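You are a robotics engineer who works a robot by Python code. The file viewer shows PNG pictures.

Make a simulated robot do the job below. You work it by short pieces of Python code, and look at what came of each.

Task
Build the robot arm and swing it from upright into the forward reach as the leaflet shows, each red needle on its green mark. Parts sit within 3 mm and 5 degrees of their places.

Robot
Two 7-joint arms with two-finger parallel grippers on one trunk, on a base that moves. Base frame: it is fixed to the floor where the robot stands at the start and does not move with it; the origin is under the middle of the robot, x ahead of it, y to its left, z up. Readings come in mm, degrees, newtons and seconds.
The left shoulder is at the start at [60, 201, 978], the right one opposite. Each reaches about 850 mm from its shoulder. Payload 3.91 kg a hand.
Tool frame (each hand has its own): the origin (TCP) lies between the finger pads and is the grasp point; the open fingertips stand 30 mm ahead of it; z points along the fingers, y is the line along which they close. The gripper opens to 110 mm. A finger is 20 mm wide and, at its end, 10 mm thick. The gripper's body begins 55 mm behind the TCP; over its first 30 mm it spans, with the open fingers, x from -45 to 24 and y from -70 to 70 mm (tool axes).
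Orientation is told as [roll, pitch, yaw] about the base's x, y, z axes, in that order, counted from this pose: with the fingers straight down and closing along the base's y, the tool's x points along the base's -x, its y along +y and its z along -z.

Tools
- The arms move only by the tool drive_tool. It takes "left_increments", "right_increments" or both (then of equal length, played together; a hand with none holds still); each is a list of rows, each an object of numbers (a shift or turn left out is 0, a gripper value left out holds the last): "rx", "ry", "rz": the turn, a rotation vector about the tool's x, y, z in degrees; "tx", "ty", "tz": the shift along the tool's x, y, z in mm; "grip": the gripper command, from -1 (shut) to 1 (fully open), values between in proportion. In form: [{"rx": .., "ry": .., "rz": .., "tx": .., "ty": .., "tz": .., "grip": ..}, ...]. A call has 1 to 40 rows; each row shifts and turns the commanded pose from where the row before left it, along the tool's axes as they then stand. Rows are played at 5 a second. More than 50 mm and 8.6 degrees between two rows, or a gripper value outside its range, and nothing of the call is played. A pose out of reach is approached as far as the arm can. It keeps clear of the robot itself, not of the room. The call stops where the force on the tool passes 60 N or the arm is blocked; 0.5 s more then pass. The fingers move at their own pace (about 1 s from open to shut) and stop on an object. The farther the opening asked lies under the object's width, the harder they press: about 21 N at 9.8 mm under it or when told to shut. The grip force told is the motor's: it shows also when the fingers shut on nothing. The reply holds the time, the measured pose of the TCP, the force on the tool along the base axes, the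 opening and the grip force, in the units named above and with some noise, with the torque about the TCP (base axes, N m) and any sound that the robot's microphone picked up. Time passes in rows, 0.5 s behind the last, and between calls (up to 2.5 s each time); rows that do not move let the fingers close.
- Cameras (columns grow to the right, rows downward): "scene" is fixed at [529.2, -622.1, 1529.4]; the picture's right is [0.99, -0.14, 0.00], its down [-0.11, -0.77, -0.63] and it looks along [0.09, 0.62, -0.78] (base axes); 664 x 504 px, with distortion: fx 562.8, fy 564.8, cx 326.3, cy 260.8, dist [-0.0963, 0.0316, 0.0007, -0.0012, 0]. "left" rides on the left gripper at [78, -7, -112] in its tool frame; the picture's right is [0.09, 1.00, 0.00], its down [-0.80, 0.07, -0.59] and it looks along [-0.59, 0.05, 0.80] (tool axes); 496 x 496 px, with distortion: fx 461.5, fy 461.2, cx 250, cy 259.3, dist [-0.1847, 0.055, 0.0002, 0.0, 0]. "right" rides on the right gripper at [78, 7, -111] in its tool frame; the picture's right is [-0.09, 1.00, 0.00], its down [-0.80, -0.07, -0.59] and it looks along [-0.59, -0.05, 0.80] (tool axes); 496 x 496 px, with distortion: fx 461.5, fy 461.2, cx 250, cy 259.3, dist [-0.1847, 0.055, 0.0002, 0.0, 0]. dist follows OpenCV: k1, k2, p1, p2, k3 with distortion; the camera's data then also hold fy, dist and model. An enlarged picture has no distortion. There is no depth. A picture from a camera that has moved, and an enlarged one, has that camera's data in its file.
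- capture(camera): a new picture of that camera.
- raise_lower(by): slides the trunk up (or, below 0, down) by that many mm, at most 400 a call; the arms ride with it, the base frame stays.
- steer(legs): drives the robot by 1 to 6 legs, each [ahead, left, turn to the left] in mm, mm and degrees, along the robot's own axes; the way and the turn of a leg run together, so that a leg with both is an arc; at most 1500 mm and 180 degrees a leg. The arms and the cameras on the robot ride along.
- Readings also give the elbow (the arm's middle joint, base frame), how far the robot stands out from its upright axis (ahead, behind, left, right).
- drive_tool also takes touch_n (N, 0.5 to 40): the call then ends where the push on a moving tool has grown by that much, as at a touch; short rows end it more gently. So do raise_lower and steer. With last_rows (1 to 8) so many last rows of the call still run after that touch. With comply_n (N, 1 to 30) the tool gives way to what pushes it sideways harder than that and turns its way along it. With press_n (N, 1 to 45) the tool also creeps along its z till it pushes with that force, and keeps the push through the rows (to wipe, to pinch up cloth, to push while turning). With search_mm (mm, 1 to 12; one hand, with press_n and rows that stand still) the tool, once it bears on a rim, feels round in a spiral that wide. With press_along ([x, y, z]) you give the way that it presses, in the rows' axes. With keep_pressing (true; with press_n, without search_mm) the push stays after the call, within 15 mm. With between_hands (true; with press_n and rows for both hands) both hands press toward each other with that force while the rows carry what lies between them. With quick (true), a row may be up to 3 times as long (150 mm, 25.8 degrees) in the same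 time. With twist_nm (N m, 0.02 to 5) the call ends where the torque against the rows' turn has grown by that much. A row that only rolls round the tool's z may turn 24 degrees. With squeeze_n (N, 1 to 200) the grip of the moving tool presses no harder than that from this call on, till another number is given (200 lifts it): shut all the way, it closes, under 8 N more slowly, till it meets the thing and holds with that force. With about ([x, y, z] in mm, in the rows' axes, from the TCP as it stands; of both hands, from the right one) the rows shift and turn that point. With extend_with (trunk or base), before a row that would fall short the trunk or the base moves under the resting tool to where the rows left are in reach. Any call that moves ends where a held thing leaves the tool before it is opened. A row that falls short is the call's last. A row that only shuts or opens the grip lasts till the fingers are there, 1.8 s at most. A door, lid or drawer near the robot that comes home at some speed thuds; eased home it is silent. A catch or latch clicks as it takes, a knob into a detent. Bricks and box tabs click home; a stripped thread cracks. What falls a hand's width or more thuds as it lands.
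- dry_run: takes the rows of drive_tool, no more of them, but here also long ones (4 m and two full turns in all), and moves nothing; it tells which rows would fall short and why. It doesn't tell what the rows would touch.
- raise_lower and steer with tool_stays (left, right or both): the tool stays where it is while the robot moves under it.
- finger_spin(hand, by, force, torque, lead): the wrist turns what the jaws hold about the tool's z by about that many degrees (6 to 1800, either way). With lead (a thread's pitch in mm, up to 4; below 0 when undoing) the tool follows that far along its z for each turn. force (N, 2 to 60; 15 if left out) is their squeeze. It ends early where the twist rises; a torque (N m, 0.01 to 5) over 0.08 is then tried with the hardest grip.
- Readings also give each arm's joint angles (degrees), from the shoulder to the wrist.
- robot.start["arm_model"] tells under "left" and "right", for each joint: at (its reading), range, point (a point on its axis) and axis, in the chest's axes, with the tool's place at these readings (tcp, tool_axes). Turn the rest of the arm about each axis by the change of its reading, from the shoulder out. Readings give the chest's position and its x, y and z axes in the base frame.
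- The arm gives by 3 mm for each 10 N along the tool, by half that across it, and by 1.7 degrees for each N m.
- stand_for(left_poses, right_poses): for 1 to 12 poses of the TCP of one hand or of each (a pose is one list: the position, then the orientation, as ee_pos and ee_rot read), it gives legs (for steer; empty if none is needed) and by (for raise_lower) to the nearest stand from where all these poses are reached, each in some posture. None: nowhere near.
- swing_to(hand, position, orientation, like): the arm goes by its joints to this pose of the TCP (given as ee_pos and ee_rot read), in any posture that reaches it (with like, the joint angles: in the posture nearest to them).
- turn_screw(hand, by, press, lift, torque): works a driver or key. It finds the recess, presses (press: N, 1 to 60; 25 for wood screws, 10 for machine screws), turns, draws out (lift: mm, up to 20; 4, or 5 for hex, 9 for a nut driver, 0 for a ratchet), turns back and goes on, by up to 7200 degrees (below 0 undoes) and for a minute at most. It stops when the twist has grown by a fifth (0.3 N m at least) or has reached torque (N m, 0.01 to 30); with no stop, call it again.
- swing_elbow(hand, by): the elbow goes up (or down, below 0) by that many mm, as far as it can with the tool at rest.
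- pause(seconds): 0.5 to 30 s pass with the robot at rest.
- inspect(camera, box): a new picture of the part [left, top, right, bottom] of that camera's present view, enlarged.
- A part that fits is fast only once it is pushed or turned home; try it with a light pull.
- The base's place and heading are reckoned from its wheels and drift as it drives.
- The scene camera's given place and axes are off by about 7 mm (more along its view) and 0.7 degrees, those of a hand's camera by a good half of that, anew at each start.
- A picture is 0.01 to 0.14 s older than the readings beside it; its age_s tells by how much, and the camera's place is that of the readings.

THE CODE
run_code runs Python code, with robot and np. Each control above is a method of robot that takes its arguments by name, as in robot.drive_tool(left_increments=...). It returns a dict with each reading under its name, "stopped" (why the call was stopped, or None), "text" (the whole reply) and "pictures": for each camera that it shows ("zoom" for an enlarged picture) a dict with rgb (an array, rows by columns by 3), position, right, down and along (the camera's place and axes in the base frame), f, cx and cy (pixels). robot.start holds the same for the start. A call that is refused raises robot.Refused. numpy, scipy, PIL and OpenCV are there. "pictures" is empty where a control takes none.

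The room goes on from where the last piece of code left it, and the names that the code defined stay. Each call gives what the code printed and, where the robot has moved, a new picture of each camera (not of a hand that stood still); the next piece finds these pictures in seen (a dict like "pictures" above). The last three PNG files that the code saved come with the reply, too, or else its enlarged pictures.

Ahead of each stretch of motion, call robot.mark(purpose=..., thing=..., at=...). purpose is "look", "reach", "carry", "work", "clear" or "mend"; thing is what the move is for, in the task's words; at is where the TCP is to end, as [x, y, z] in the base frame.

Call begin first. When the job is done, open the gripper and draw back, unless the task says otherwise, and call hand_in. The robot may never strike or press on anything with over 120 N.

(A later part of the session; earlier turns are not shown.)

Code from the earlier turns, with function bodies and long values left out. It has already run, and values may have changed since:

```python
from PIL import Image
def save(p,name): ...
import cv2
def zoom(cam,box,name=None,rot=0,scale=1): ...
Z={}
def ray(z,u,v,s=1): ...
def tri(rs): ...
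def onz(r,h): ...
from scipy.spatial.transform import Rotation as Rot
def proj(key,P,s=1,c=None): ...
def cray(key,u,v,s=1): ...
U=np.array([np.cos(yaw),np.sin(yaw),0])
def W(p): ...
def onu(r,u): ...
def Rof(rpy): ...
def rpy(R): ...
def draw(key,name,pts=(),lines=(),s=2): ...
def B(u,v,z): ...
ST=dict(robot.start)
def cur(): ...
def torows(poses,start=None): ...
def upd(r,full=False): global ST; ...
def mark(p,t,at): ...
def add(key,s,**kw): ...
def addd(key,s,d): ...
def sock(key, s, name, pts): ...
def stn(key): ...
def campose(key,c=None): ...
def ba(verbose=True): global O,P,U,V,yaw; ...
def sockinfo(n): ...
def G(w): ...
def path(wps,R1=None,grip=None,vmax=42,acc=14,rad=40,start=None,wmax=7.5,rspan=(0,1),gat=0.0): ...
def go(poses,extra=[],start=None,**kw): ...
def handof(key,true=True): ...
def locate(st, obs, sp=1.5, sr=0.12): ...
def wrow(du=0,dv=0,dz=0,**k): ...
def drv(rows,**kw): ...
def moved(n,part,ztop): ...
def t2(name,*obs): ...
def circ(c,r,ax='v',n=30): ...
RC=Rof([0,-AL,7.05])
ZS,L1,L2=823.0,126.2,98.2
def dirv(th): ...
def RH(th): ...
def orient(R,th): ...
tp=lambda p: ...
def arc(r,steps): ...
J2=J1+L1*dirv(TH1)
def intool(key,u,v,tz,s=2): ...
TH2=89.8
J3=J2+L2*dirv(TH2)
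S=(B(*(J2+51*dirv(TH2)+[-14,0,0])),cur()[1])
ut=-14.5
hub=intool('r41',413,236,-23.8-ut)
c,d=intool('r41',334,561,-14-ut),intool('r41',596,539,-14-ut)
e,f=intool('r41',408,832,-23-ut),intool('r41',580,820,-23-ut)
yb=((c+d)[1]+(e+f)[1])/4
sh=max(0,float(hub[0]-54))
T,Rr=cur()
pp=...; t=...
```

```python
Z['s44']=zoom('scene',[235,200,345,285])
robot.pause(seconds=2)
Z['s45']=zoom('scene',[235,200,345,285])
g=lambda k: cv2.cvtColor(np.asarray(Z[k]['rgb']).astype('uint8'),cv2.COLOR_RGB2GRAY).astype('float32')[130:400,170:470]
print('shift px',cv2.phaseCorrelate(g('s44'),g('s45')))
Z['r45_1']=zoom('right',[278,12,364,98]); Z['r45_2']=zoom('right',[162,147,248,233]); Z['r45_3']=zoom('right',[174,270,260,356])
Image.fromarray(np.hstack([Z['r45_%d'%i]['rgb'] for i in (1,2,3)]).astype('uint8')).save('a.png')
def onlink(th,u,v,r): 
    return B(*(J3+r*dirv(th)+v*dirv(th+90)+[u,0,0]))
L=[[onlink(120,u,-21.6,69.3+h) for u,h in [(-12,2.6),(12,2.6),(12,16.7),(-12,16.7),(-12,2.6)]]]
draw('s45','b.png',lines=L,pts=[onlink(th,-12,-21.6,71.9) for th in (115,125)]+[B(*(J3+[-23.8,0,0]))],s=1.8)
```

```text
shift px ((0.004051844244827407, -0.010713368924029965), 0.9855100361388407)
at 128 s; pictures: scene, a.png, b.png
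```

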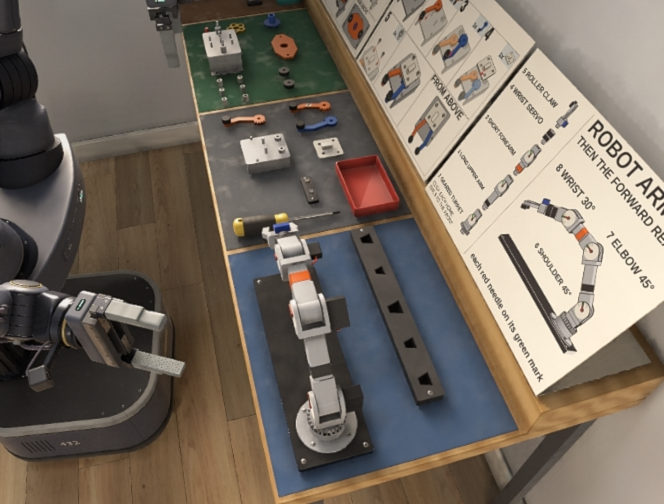

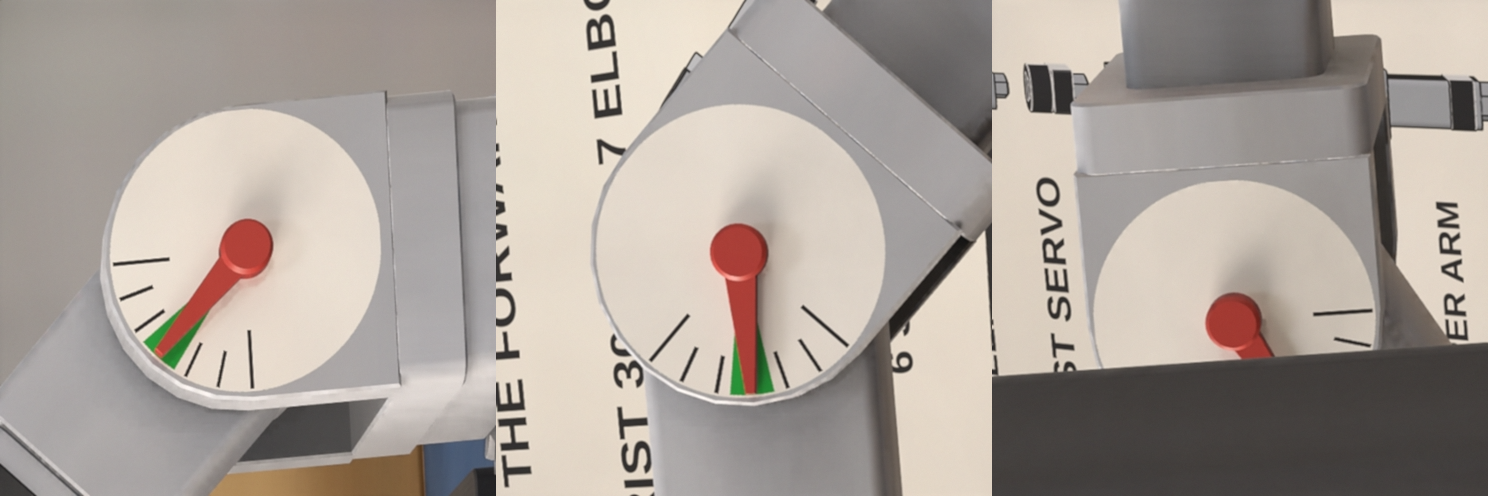

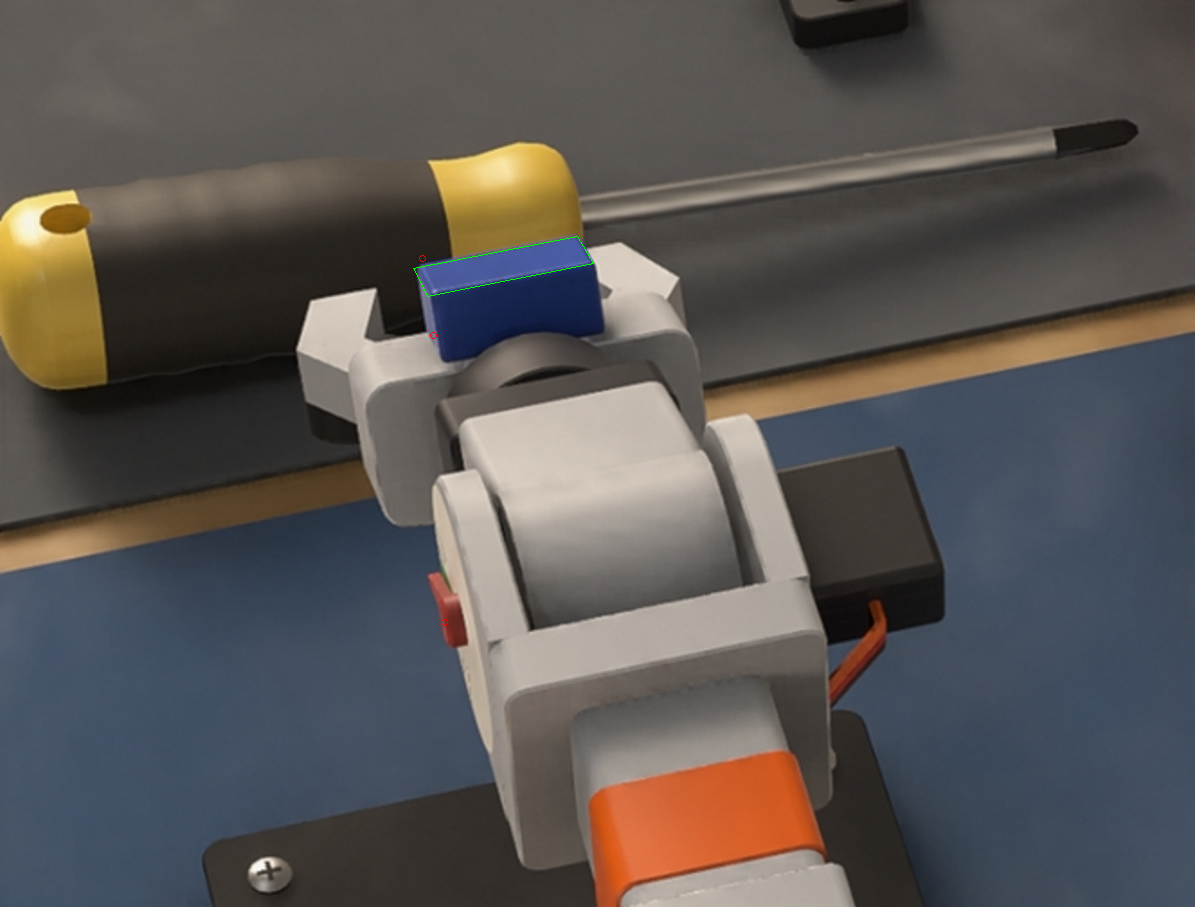

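Request:
hand_in()

```text
Handed in.
```

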